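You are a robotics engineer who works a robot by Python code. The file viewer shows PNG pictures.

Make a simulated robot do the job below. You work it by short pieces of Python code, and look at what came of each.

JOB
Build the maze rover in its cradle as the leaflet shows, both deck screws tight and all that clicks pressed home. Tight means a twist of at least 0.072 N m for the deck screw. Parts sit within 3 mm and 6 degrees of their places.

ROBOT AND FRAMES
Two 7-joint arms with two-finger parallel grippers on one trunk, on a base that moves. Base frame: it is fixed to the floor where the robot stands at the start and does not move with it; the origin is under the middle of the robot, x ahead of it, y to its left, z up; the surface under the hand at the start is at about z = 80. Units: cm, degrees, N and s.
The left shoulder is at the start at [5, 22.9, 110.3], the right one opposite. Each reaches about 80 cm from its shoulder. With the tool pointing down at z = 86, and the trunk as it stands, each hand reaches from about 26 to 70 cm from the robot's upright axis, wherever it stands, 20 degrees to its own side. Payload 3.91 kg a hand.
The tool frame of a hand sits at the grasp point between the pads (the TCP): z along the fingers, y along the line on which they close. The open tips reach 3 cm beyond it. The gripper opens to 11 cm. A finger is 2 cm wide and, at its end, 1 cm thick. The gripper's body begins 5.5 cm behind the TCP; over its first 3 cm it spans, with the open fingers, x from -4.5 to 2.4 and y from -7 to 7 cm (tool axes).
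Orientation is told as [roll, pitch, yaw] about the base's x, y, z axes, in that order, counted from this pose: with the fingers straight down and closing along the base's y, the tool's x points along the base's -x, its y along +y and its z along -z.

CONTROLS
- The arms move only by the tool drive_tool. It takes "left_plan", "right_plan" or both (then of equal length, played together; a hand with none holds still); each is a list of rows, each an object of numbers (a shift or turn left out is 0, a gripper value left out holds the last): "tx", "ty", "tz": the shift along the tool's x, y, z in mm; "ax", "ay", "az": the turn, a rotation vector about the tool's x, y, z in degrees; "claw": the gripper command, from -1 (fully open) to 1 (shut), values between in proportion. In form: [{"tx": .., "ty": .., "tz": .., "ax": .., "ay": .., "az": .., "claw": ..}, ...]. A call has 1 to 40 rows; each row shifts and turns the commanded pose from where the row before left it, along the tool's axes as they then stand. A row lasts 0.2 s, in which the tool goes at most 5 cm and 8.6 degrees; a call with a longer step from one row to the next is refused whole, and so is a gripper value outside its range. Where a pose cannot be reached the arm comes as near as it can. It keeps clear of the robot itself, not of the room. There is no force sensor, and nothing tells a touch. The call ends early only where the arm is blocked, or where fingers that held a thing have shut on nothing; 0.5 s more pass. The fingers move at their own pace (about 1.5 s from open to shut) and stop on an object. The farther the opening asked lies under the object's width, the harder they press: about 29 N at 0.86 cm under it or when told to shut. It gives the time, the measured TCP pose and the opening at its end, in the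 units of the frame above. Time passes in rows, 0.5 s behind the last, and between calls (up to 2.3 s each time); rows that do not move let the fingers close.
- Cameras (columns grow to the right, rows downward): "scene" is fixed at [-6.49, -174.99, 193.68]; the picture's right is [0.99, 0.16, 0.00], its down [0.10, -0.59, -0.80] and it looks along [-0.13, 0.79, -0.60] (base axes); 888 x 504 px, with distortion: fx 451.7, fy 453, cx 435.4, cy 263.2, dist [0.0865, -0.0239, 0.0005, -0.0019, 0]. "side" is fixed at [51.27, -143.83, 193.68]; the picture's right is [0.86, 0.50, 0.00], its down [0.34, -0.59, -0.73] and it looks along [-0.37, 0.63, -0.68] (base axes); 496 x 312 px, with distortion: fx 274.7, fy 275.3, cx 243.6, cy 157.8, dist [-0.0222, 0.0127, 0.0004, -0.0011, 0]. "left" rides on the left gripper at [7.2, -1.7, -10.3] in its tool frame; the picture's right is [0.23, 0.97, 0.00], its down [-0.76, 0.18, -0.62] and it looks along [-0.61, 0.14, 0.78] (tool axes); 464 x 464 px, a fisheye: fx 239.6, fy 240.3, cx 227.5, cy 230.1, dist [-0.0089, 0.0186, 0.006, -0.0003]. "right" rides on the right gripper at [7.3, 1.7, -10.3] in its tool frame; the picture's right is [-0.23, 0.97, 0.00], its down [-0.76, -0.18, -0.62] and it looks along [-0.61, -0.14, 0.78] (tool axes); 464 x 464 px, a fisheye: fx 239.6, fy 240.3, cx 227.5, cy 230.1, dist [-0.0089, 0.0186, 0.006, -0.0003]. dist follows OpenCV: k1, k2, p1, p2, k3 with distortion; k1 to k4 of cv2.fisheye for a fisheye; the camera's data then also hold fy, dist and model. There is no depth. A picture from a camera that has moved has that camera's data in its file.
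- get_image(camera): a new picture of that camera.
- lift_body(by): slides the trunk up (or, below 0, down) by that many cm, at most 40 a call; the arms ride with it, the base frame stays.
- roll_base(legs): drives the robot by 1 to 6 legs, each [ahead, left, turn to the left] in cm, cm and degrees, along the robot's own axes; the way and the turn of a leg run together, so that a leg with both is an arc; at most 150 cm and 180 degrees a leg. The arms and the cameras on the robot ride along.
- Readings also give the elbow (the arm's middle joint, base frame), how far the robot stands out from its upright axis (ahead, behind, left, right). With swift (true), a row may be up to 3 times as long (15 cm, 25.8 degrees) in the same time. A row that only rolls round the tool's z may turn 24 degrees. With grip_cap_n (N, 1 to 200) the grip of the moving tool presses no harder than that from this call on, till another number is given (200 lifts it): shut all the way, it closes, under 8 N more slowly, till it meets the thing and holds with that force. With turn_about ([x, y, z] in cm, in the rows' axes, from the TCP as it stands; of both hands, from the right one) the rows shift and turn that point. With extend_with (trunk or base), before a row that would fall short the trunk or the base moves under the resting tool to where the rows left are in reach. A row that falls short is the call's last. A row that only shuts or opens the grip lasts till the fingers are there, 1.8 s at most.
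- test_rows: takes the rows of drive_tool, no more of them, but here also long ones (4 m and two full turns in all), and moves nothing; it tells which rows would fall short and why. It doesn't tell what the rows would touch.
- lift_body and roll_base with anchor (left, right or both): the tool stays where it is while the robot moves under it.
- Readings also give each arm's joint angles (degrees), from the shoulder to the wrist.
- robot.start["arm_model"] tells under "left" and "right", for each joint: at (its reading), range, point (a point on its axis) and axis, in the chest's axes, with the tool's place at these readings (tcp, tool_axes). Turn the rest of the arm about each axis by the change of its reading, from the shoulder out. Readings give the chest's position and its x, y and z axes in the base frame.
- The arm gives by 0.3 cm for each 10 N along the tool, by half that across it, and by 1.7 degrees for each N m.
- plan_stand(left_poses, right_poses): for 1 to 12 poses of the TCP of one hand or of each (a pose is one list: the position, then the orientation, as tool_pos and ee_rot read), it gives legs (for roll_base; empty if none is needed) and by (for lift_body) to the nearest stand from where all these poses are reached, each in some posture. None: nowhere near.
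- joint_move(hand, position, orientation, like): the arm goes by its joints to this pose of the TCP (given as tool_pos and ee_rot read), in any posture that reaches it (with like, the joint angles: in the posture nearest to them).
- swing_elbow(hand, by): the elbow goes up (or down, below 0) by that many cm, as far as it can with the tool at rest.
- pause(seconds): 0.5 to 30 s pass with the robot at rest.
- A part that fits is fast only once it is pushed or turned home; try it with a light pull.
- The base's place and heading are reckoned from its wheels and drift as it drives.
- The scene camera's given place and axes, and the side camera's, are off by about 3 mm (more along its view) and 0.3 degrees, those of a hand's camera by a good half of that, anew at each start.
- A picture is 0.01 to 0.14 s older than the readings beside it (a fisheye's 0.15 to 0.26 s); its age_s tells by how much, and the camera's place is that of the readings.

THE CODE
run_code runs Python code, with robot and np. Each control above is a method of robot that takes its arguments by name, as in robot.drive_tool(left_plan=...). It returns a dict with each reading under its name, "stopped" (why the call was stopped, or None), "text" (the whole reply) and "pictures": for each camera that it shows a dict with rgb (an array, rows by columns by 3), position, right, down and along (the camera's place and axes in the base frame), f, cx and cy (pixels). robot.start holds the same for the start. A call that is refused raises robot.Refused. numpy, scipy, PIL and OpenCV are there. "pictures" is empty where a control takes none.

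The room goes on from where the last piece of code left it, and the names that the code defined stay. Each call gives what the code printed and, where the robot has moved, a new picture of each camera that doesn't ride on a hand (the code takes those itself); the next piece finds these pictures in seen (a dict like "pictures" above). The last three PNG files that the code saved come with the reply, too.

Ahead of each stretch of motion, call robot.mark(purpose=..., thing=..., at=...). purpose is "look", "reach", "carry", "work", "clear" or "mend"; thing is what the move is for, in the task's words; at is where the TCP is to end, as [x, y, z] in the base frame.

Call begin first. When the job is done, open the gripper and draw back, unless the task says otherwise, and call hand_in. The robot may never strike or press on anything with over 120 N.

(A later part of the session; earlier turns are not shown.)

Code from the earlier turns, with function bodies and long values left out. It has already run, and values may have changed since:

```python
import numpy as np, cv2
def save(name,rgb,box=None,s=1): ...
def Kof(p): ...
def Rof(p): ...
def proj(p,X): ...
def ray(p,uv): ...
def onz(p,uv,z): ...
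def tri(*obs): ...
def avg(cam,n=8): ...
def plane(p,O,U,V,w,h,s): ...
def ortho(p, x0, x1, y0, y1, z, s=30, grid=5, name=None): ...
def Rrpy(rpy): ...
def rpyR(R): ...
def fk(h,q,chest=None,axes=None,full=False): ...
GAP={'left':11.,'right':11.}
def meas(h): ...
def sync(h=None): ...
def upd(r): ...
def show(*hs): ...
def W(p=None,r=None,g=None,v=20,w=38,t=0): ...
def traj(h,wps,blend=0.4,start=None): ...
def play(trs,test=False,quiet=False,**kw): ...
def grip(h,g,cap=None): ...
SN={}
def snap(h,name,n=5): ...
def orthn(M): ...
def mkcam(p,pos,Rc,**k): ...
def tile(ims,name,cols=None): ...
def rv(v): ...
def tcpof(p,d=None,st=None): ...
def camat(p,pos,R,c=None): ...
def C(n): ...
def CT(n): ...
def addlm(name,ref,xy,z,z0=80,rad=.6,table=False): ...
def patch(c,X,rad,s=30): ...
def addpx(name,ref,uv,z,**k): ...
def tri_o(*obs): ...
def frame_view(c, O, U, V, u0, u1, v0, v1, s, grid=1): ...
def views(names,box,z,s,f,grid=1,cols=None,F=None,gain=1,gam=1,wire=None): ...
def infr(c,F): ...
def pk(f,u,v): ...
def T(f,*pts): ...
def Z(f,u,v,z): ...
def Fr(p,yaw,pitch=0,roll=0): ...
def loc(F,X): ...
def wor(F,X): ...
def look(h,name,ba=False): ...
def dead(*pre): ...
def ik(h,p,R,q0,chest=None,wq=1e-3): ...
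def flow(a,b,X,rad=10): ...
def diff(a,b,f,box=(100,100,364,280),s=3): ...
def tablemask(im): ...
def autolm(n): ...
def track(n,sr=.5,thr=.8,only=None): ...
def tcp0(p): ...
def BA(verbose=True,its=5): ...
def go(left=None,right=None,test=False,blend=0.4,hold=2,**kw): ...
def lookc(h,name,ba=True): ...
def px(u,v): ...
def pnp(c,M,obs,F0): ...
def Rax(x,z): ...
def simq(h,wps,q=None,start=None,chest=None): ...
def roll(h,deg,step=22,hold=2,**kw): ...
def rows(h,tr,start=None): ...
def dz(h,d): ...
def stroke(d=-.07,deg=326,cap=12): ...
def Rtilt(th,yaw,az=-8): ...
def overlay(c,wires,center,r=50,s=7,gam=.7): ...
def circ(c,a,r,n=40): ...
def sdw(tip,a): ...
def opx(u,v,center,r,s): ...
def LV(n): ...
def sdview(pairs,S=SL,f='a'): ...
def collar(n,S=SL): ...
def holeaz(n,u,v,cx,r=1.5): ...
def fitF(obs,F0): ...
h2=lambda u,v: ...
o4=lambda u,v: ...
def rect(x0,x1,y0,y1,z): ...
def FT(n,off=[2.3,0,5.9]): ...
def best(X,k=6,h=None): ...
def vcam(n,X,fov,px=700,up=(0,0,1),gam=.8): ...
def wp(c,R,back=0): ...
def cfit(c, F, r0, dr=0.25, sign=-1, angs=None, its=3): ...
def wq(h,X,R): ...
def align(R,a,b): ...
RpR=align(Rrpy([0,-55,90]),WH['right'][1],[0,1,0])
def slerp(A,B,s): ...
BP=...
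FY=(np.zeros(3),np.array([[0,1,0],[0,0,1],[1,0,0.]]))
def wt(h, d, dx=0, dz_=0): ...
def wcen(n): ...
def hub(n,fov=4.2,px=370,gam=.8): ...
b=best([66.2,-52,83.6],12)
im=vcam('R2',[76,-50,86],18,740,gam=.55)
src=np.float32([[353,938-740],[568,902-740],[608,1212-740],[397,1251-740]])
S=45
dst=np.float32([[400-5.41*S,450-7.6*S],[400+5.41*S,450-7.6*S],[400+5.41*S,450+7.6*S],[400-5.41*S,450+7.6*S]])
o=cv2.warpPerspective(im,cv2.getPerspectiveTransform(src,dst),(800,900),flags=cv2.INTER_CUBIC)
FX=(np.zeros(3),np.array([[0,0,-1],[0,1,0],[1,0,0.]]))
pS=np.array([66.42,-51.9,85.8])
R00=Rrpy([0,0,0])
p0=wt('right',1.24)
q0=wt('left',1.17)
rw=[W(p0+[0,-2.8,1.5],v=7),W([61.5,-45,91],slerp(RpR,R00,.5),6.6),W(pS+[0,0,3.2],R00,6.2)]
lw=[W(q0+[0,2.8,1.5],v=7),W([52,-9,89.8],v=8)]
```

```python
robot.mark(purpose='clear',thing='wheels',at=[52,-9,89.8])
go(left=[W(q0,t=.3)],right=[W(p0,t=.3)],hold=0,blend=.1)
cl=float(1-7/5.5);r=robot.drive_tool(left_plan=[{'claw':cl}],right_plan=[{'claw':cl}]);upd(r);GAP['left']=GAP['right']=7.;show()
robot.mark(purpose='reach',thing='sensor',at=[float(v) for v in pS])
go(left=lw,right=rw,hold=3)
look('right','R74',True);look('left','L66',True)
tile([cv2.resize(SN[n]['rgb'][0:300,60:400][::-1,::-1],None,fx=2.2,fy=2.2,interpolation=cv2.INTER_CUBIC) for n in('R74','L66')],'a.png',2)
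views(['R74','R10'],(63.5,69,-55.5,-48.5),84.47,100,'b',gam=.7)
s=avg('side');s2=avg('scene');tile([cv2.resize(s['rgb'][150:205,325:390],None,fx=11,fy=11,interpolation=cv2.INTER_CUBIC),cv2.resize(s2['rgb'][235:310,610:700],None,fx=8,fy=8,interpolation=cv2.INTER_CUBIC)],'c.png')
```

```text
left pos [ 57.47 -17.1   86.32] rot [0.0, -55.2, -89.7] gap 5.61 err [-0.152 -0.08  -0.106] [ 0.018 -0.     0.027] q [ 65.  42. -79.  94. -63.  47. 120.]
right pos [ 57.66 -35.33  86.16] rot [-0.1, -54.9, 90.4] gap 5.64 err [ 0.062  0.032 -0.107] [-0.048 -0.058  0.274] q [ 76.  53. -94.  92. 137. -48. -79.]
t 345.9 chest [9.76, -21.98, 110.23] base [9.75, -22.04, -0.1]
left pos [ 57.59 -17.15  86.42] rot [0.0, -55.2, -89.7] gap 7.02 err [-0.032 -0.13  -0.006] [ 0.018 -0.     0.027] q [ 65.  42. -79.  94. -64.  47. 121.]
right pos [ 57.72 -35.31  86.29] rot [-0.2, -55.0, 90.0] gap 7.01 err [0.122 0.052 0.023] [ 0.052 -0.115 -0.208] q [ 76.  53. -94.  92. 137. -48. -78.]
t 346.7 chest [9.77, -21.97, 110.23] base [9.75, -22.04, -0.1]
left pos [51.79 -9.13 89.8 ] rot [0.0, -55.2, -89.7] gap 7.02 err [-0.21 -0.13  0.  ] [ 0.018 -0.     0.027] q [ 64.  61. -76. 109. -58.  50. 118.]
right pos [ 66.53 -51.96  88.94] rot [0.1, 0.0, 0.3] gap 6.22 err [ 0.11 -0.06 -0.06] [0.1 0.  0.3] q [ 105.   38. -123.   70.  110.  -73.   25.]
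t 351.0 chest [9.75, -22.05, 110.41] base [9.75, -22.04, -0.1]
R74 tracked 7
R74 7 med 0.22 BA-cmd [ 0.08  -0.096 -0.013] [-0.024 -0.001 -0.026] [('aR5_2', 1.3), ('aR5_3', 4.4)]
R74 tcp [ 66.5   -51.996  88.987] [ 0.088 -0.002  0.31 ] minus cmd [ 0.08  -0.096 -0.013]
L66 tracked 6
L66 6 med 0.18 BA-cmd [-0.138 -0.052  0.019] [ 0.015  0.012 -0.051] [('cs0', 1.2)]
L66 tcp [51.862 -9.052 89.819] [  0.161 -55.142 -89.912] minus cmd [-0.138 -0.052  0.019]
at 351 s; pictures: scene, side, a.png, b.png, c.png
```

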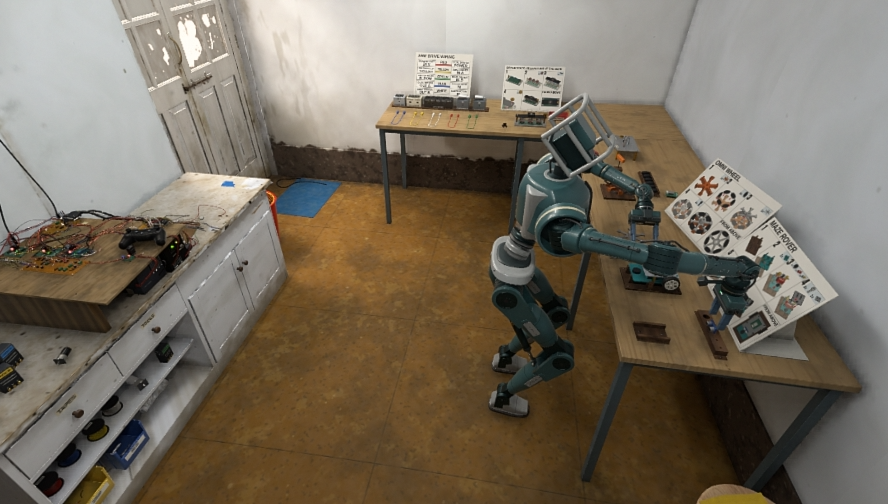

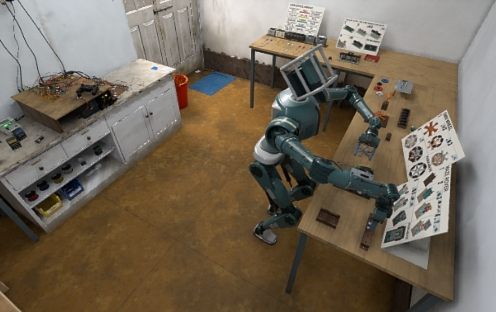

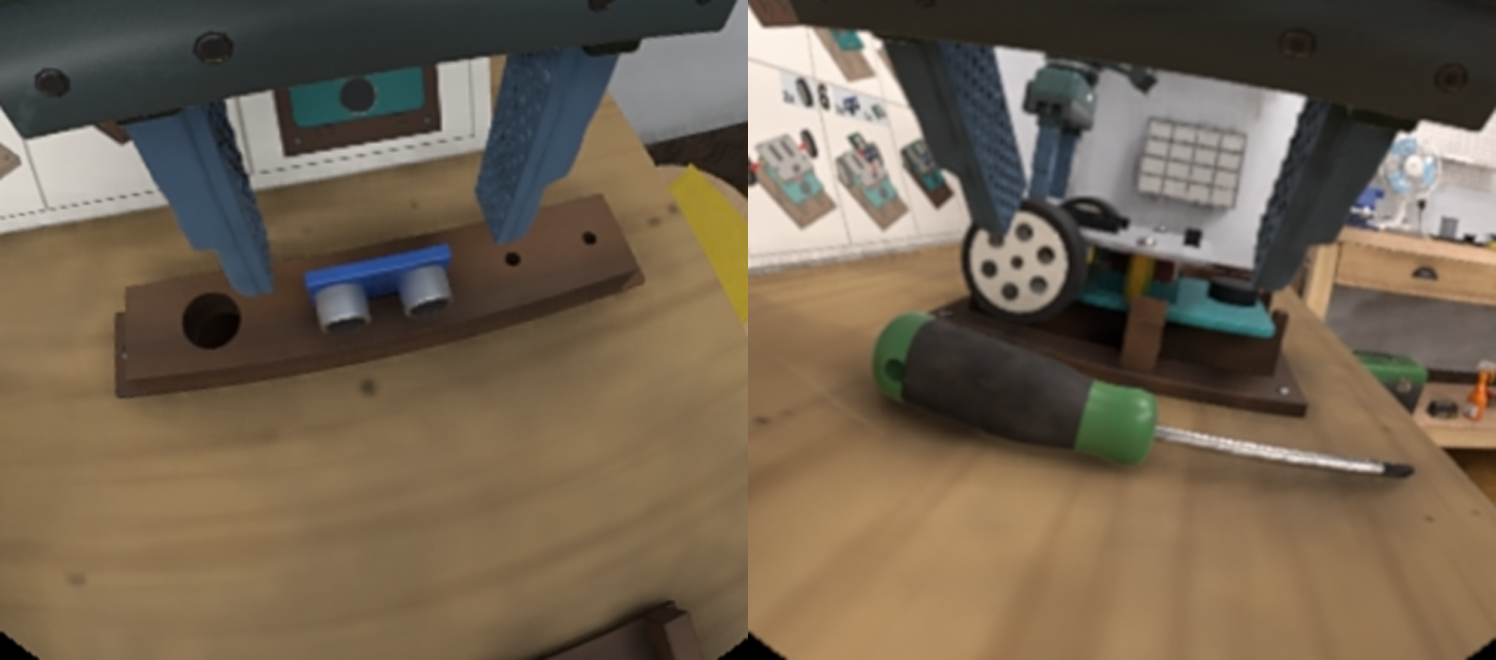

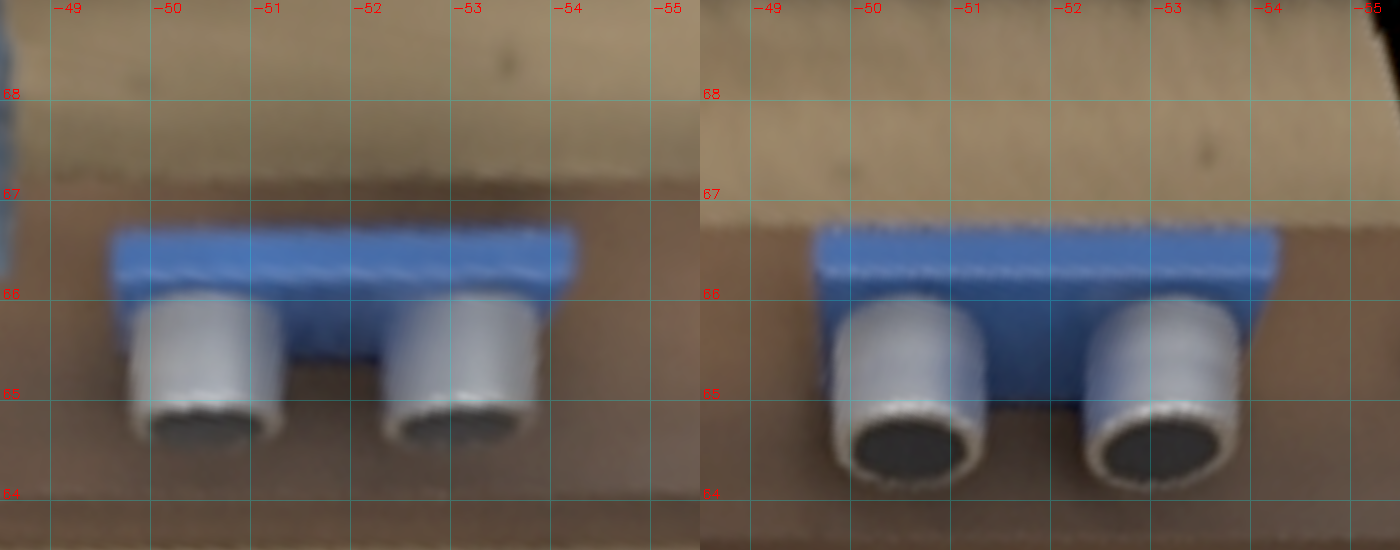

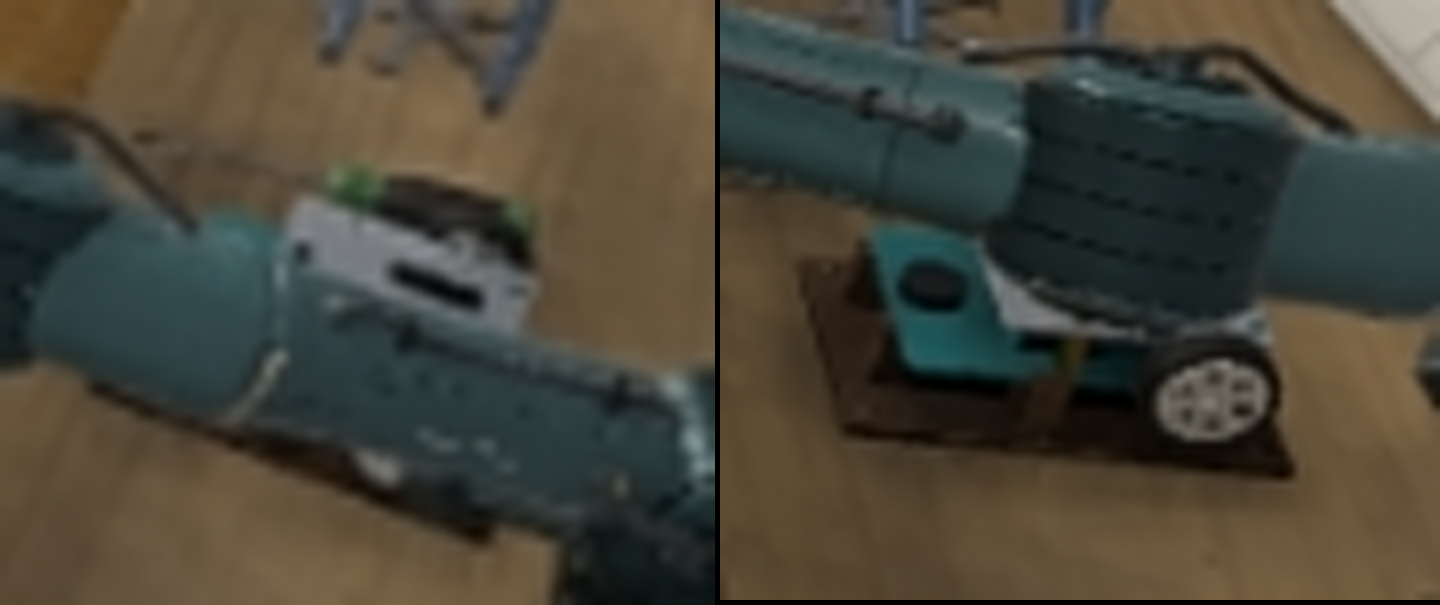

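```python
pS=np.array([66.39,-51.85,85.8])
go(right=[W(pS,R00,5.7,v=5)])
look('right','R75',True)
grip('right',0);lookc('right','R76')
views(['R75','R76'],(63.5,69,-55.5,-48.5),84.47,100,'b',gam=.7)
```

```text
right pos [ 66.52 -51.86  85.71] rot [0.1, 0.1, -0.2] gap 5.71 err [ 0.13 -0.01 -0.09] [ 0.1  0.1 -0.2] q [ 101.   38. -121.   69.  108.  -71.   26.]
t 352.7 chest [9.8, -22.0, 110.32] base [9.75, -22.04, -0.1]
R75 tracked 7
R75 7 med 0.23 BA-cmd [ 0.1   -0.116 -0.056] [-0.059 -0.004 -0.035] [('aR5_3', 5.4), ('aR4_4', 6.2)]
R75 tcp [ 66.49  -51.966  85.744] [ 0.041  0.049 -0.182] minus cmd [ 0.1   -0.116 -0.056]
right pos [ 66.52 -51.89  85.68] rot [0.1, 0.1, -0.2] gap 4.51 err [ 0.13 -0.04 -0.12] [ 0.1  0.1 -0.2] q [ 101.   38. -121.   69.  108.  -71.   26.]
t 353.8 chest [9.8, -22.0, 110.32] base [9.75, -22.04, -0.1]
R76 5 med 0.19 BA-cmd [ 0.099 -0.097 -0.129] [-0.039 -0.001 -0.038] []
R76 tcp [ 66.489 -51.947  85.671] [ 0.061  0.083 -0.191]
at 354 s; pictures: scene, side, b.png
```

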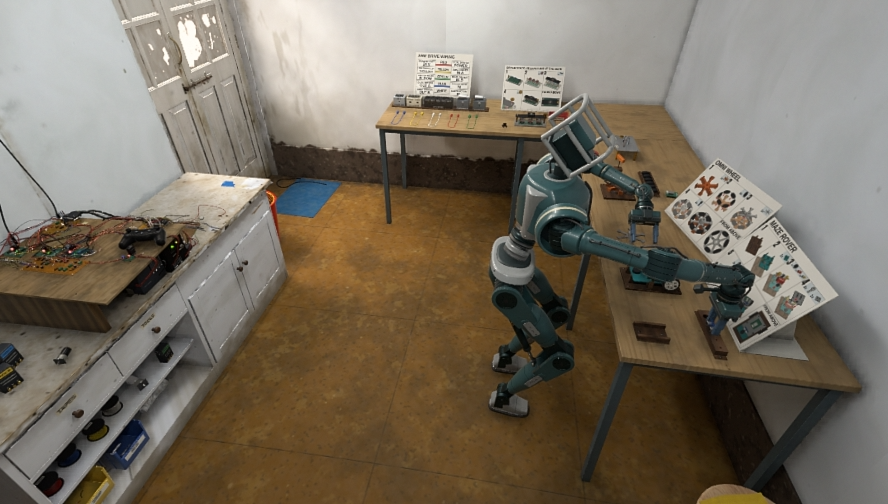

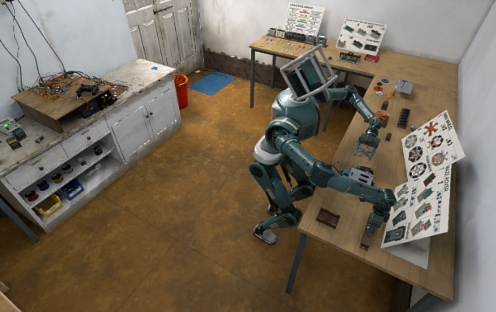

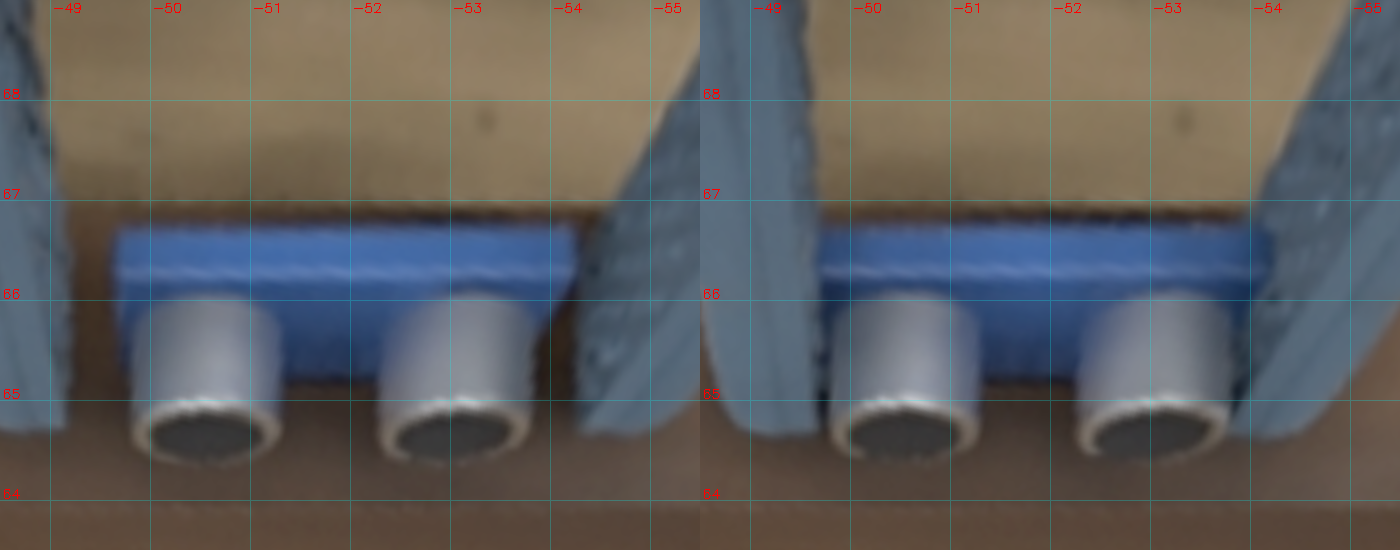

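```python
dead('aR5_3');dead('aR4_4')
robot.mark(purpose='carry',thing='sensor',at=[50.25,-26.22,90.65])
go(right=[W(pS+[0,0,2.5],v=4),W([61,-43,94.5],v=14),W([50.15,-26.17,94.5],v=14)],hold=3)
look('right','R77',True);look('left','L67',True)
tile([cv2.resize(SN['R77']['rgb'][0:300,60:400][::-1,::-1],None,fx=2.2,fy=2.2,interpolation=cv2.INTER_CUBIC),vcam('L67',[50.2,-26.2,90],9,660)],'a.png',2)
views(['R77'],(44,56,-33.5,-19),87.38,90,'b',gam=.7)
diff('R76','R77','c',(150,130,330,250),4)
```

```text
right pos [ 50.06 -26.26  94.25] rot [0.1, 0.1, -0.2] gap 4.51 err [-0.09 -0.09 -0.25] [ 0.1  0.1 -0.2] q [ 116.   20. -113.  106.  110.  -71.   77.]
t 357.9 chest [9.8, -22.0, 110.3] base [9.75, -22.04, -0.1]
R77 tracked 13
R77 13 med 0.22 BA-cmd [ 0.031 -0.138 -0.134] [ 0.007 -0.048 -0.018] [('aR6_2', 1.9)]
R77 tcp [ 50.181 -26.308  94.366] [ 0.163  0.021 -0.176] minus cmd [ 0.031 -0.138 -0.134]
L67 tracked 5
L67 5 med 0.26 BA-cmd [-0.148 -0.074  0.011] [ 0.007  0.019 -0.023] []
L67 tcp [51.852 -9.074 89.811] [  0.149 -55.15  -89.877] minus cmd [-0.148 -0.074  0.011]
at 358 s; pictures: scene, side, a.png, b.png, c.png
```

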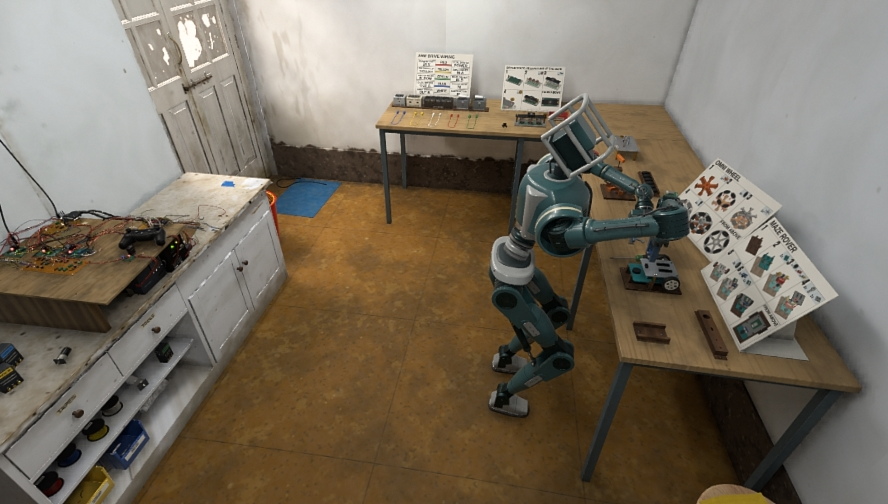

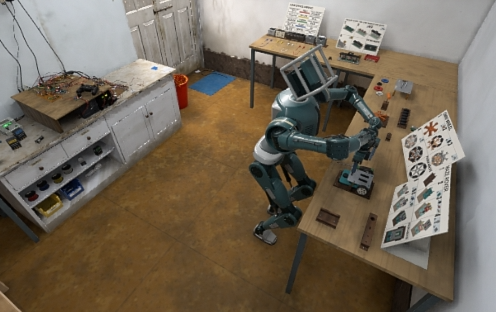

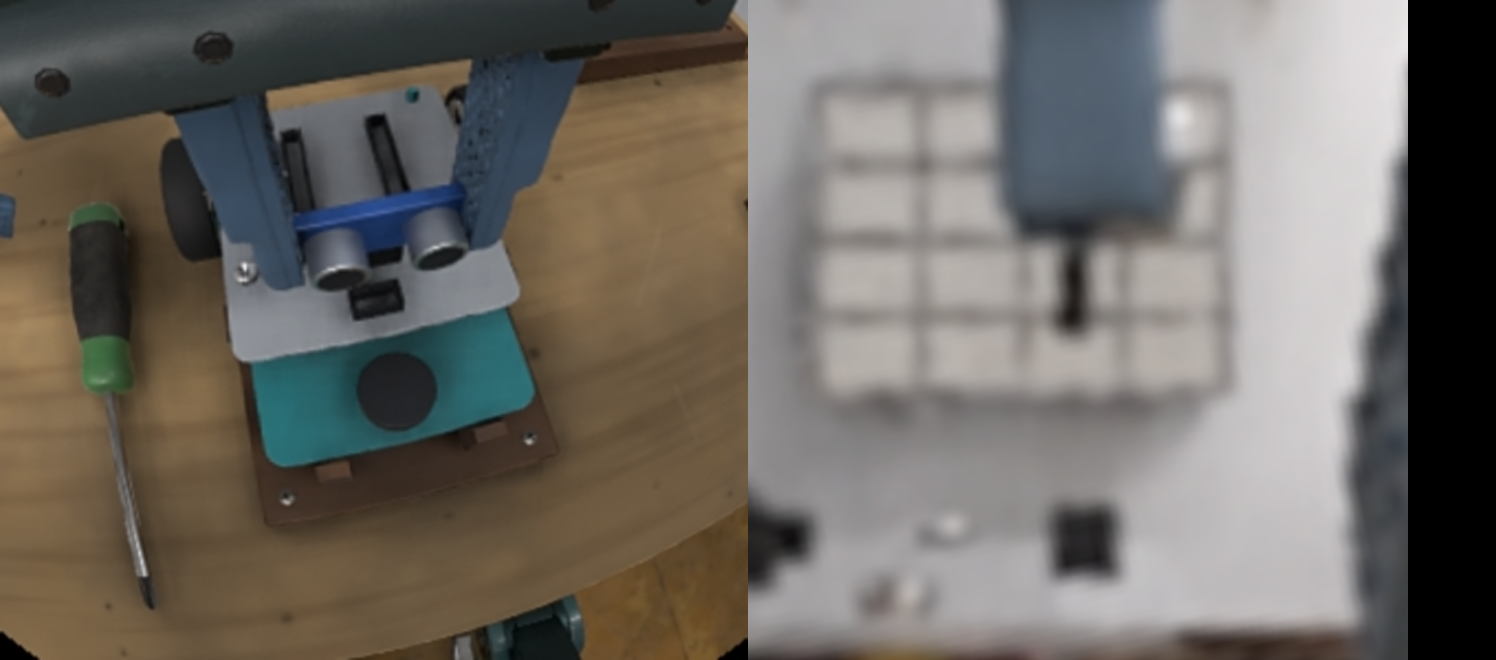

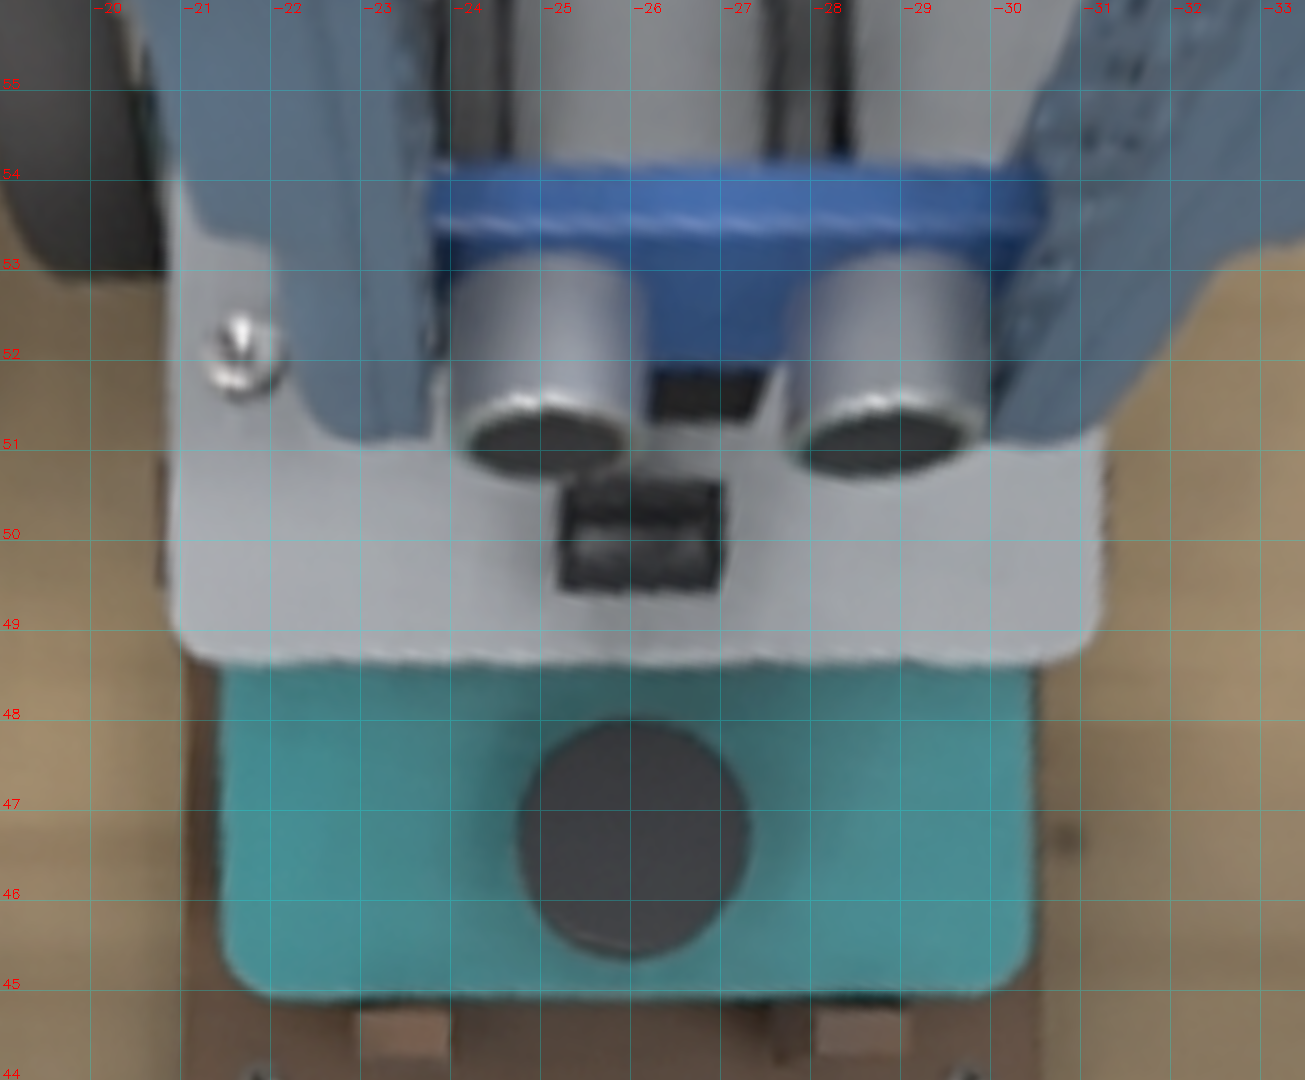

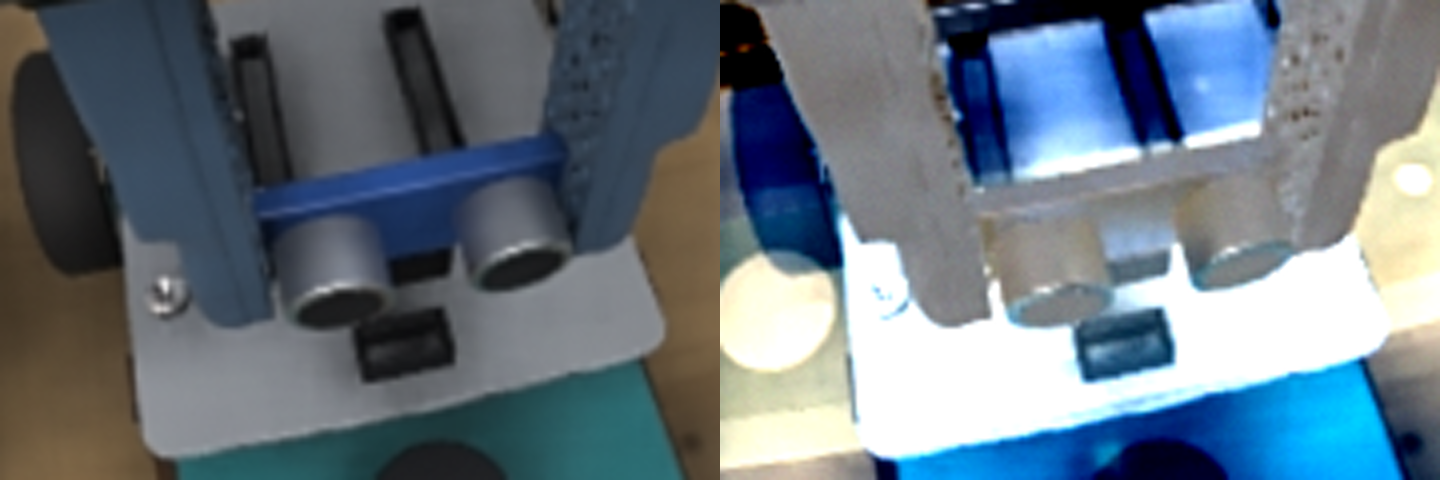

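```python
pk=np.array([50.02,-26.03,92.15])
go(right=[W(pk,v=4)],hold=3)
look('right','R78',True);look('left','L68',True)
views(['L67','L68'],(85.5,91.5,47.2,53.2),-26.2,110,'a',F=FY,gam=.8,grid=.5)
views(['R77','R78'],(48,53,-29.5,-23),87.38,110,'b',gam=.6,grid=.5)
```

```text
right pos [ 50.21 -25.99  91.96] rot [0.1, 0.1, -0.2] gap 4.51 err [ 0.19  0.04 -0.19] [ 0.1  0.1 -0.2] q [ 114.   19. -116.  106.  108.  -68.   78.]
t 359.6 chest [9.8, -22.01, 110.31] base [9.75, -22.04, -0.1]
R78 tracked 11
R78 11 med 0.25 BA-cmd [ 0.132 -0.075 -0.127] [ 0.018 -0.065 -0.03 ] []
R78 tcp [ 50.152 -26.105  92.023] [ 0.11  -0.043 -0.135] minus cmd [ 0.132 -0.075 -0.127]
L68 tracked 5
L68 5 med 0.15 BA-cmd [-0.139 -0.072  0.003] [ 0.007  0.025 -0.008] []
L68 tcp [51.861 -9.072 89.803] [  0.134 -55.147 -89.85 ] minus cmd [-0.139 -0.072  0.003]
at 360 s; pictures: scene, side, a.png, b.png
```

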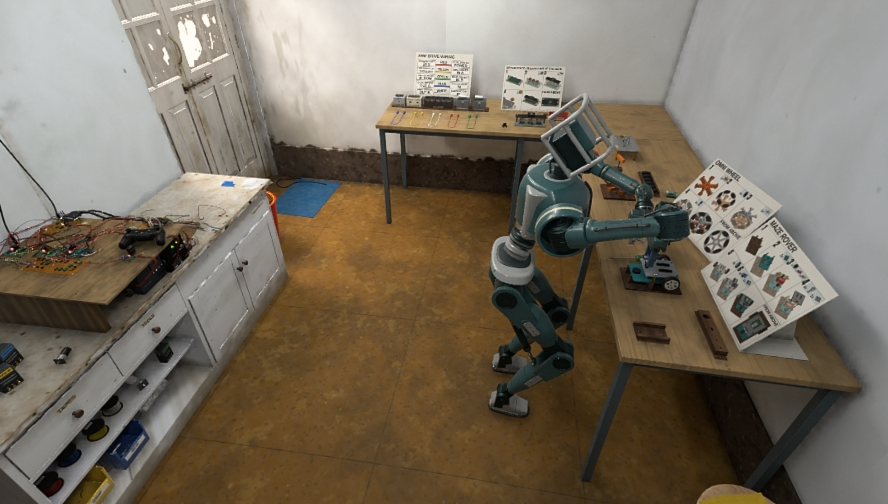

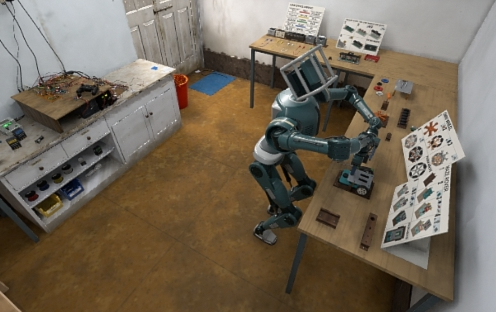

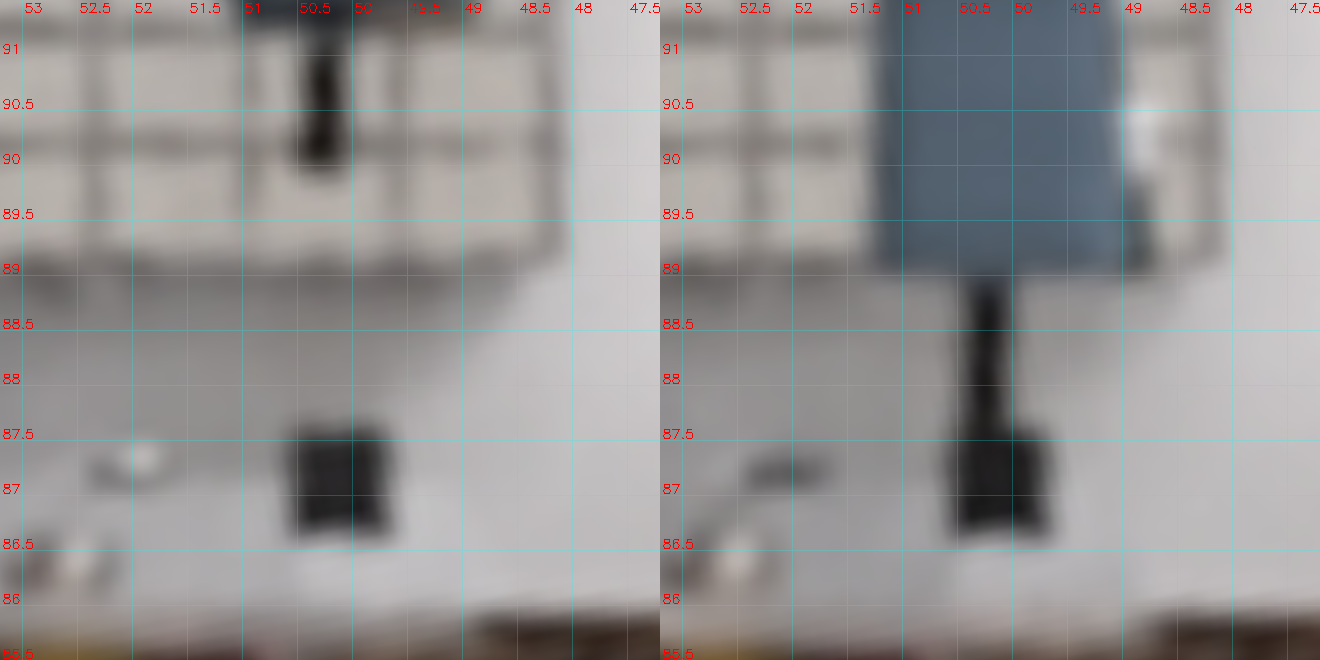

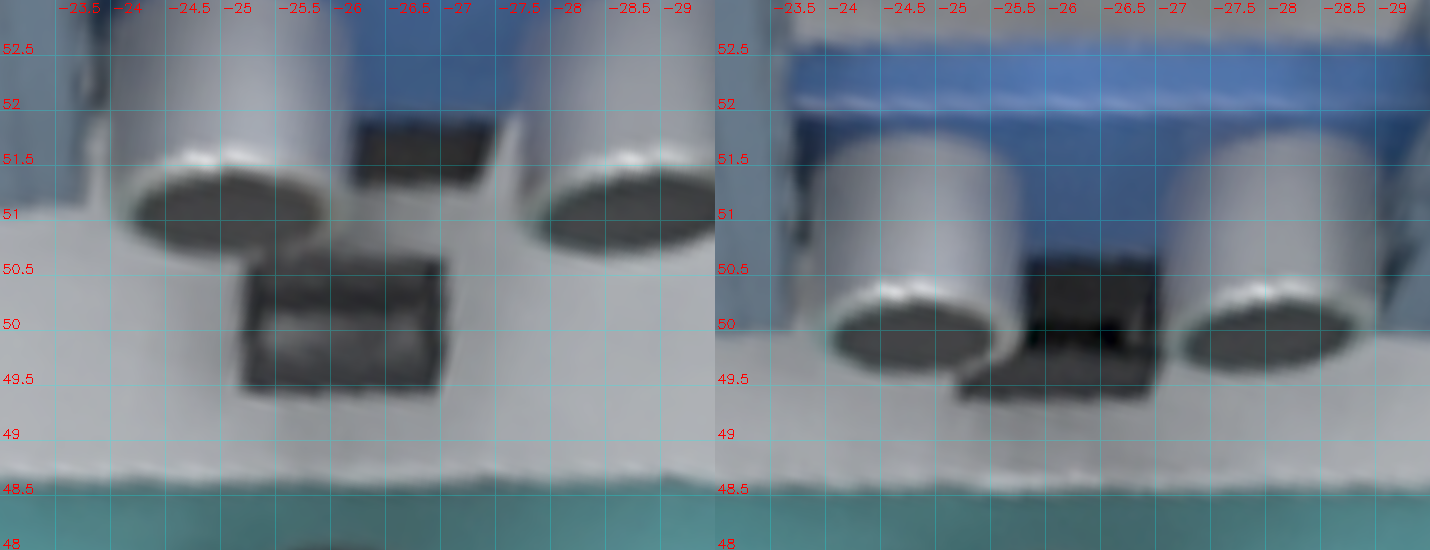

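```python
pk=np.array([49.915,-26.06,92.15])
robot.mark(purpose='work',thing='sensor into its socket',at=[50.05,-26.14,91.1])
go(right=[W(pk,t=.5),W(t=.2),W(pk-[0,0,.65],v=1)],hold=3)
lookc('right','R79');look('left','L69',True)
views(['L68','L69'],(85.5,91.5,47.2,53.2),-26.2,110,'a',F=FY,gam=.8,grid=.5)
diff('R78','R79','c',(150,130,330,250),4)
```

```text
right pos [ 50.04 -26.09  91.48] rot [0.1, 0.1, -0.2] gap 4.51 err [ 0.125 -0.03  -0.02 ] [ 0.1  0.1 -0.2] q [ 113.   19. -116.  106.  108.  -67.   79.]
t 362.1 chest [9.8, -22.0, 110.31] base [9.75, -22.04, -0.1]
R79 13 med 0.25 BA-cmd [ 0.129 -0.063 -0.072] [ 0.047 -0.054 -0.003] [('aR6_2', 3.7)]
R79 tcp [ 50.044 -26.123  91.428] [ 0.157  0.073 -0.153]
L69 tracked 5
L69 5 med 0.20 BA-cmd [-0.136 -0.066  0.006] [ 0.008  0.025 -0.006] []
L69 tcp [51.864 -9.066 89.806] [  0.133 -55.148 -89.848] minus cmd [-0.136 -0.066  0.006]
at 362 s; pictures: scene, side, a.png, c.png
```

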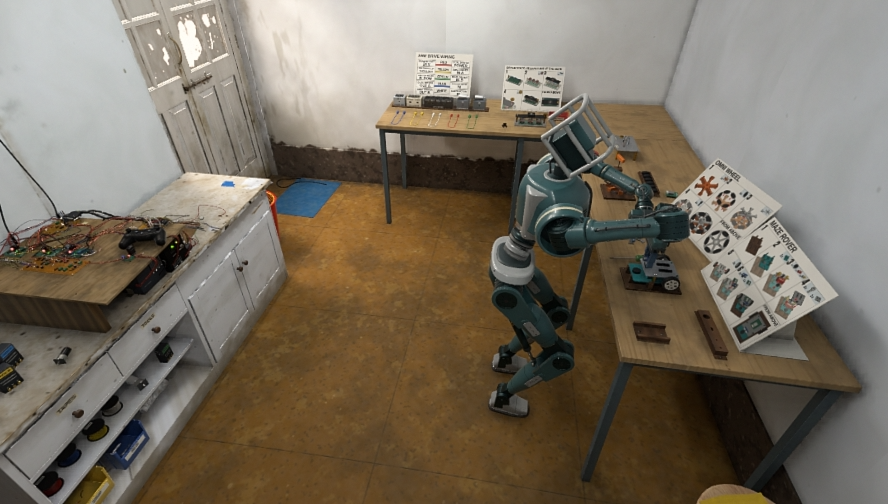

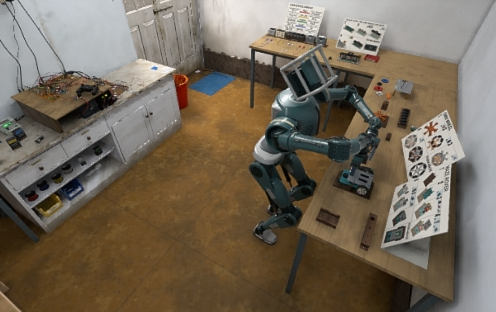

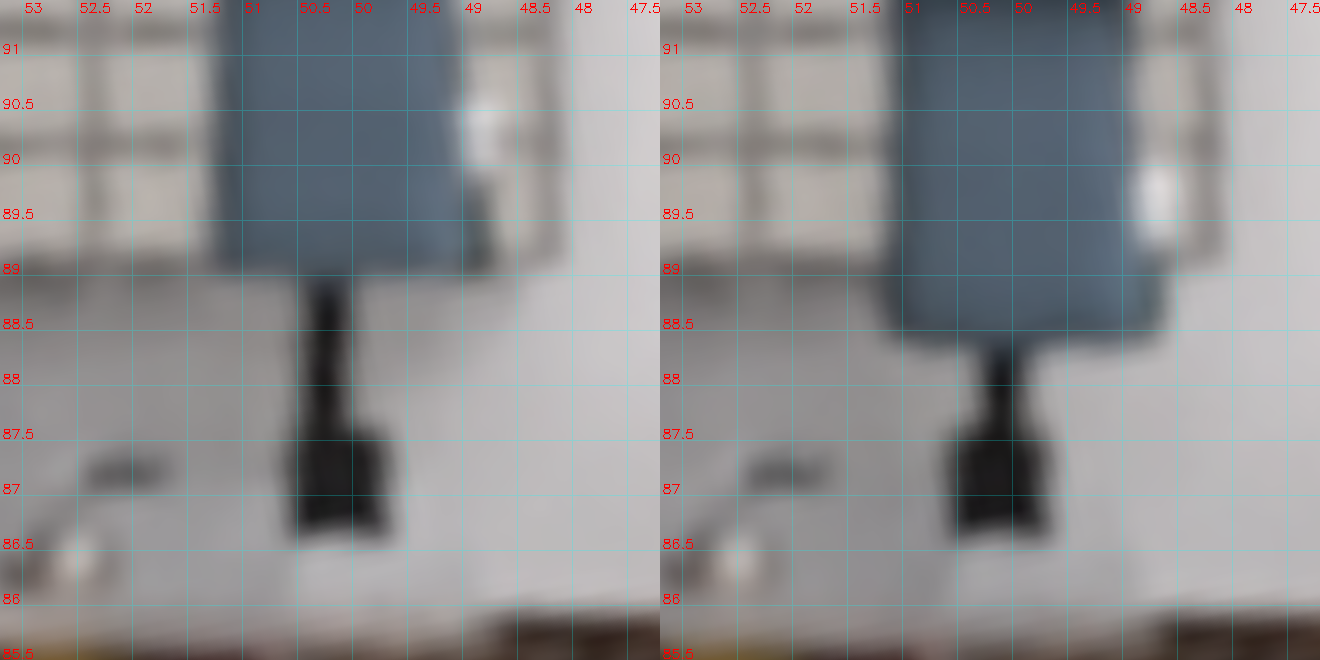

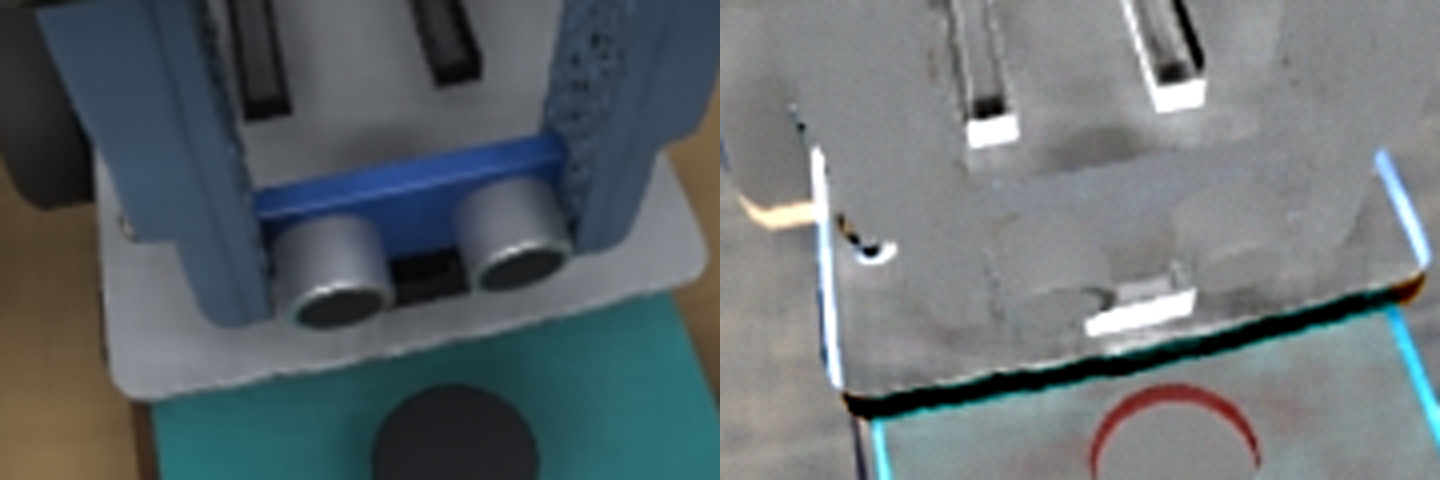

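```python
go(right=[W([49.93,-26.06,90.48],v=1.2)],hold=2)
lookc('right','R80');look('left','L70',True)
views(['L69','L70'],(85.5,91.5,47.2,53.2),-26.2,110,'a',F=FY,gam=.8,grid=.5)
diff('R79','R80','c',(150,130,330,250),4)
```

```text
right pos [ 50.04 -26.05  91.19] rot [0.2, 0.2, -0.2] gap 4.51 err [0.11 0.01 0.71] [ 0.2  0.2 -0.2] q [ 113.   19. -116.  106.  108.  -67.   79.]
t 364.0 chest [9.69, -21.99, 110.38] base [9.75, -22.04, -0.1]
R80 12 med 0.17 BA-cmd [ 0.104 -0.097  0.671] [-0.029 -0.02  -0.009] [('aR6_2', 4.4)]
R80 tcp [ 50.034 -26.157  91.151] [ 0.157  0.201 -0.219]
L70 tracked 6
L70 6 med 0.18 BA-cmd [-0.203 -0.09   0.006] [ 0.023  0.089 -0.073] [('cs0', 1.1)]
L70 tcp [51.797 -9.09  89.806] [  0.282 -55.116 -89.934] minus cmd [-0.203 -0.09   0.006]
at 364 s; pictures: scene, side, a.png, c.png
```

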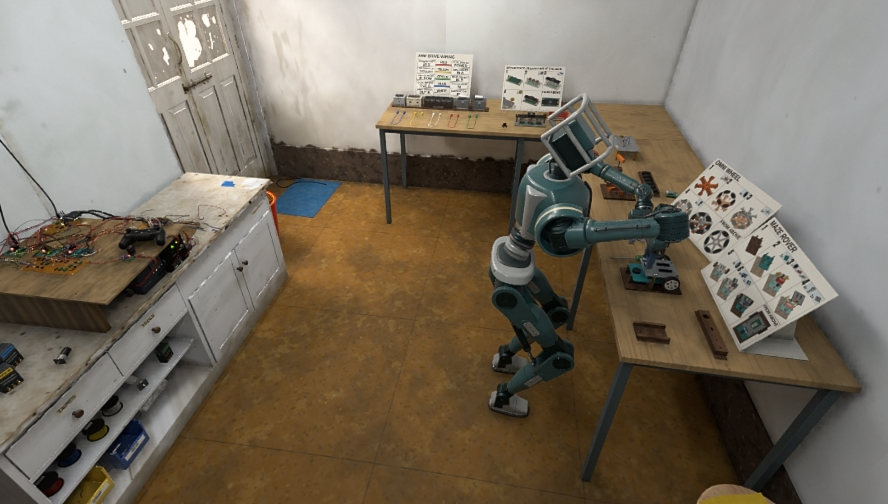

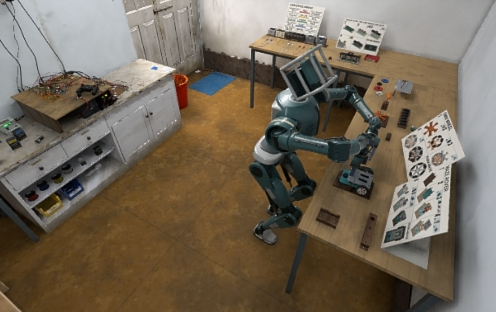

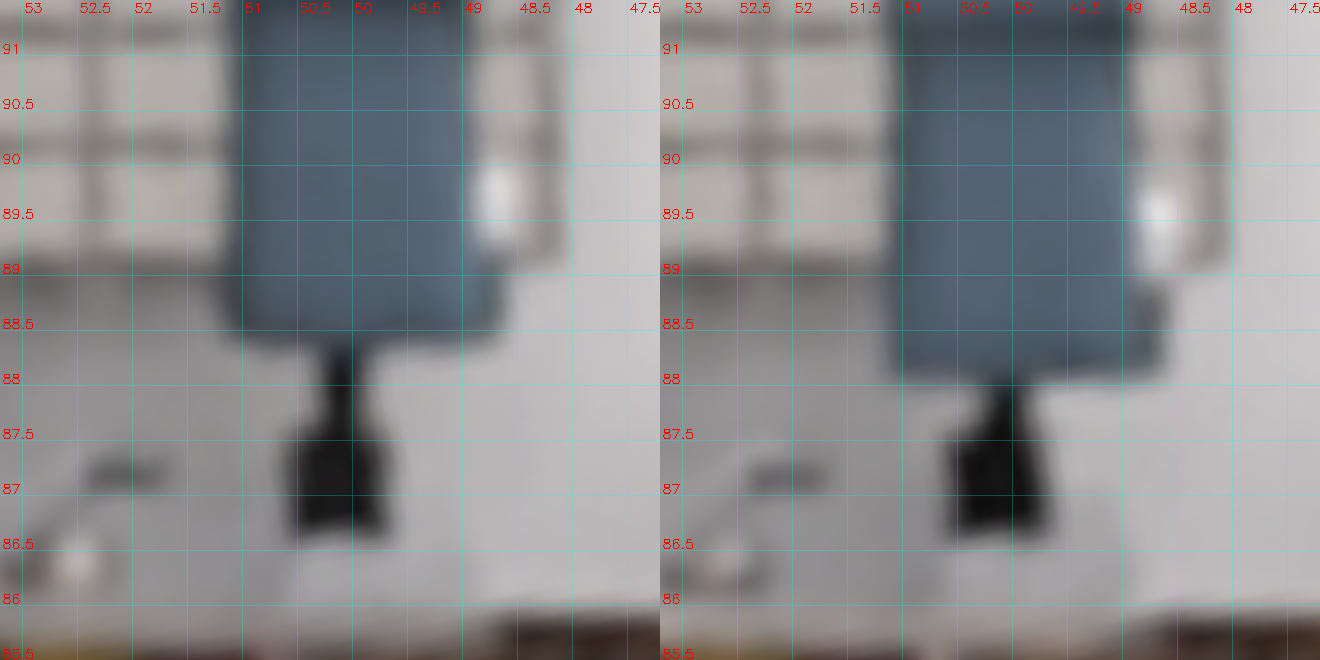

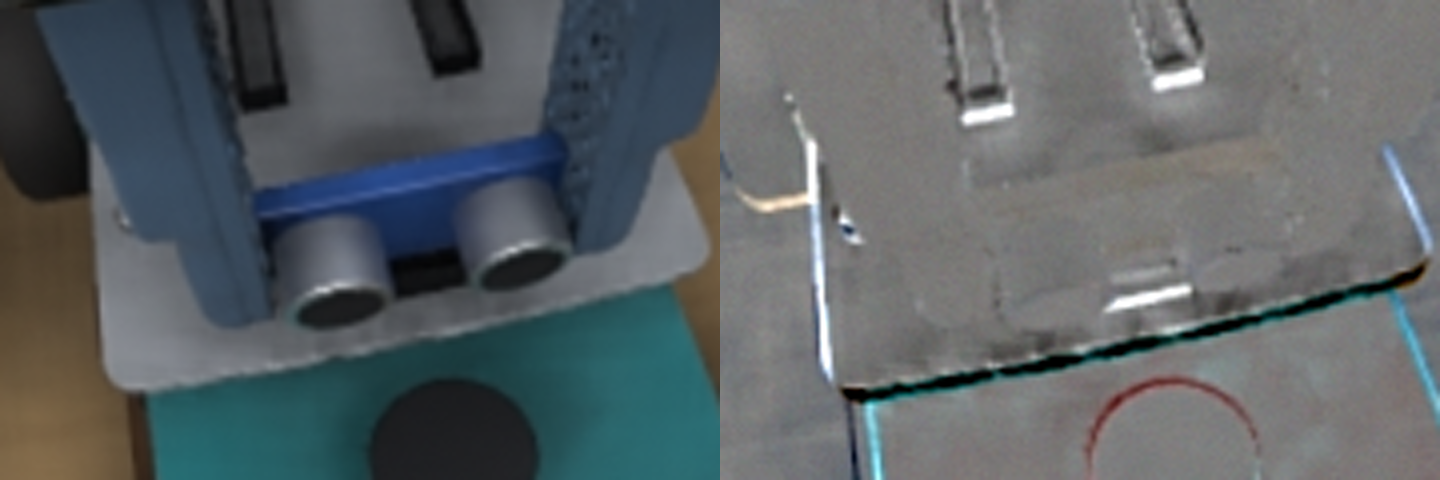

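```python
go(right=[W([49.93,-26.06,91.5],v=1.5)],hold=2)
lookc('right','R81');look('left','L71',True)
views(['L70','L71'],(82,91,43,55),-26.2,60,'a',F=FY,gam=.7,grid=1)
diff('R80','R81','c',(130,60,350,270),3.3)
```

```text
right pos [ 50.02 -26.08  91.24] rot [0.2, 0.4, -0.2] gap 4.51 err [ 0.09 -0.02 -0.26] [ 0.201  0.4   -0.201] q [ 113.   19. -116.  106.  108.  -68.   79.]
t 365.7 chest [9.95, -21.99, 110.17] base [9.75, -22.04, -0.1]
R81 12 med 0.16 BA-cmd [ 0.07  -0.112 -0.318] [-0.033 -0.025 -0.011] []
R81 tcp [ 50.    -26.172  91.182] [ 0.152  0.429 -0.158]
L71 tracked 5
L71 5 med 0.07 BA-cmd [-0.118 -0.069  0.027] [ 0.003  0.035 -0.045] []
L71 tcp [51.882 -9.069 89.827] [  0.175 -55.095 -89.821] minus cmd [-0.118 -0.069  0.027]
at 366 s; pictures: scene, side, a.png, c.png
```

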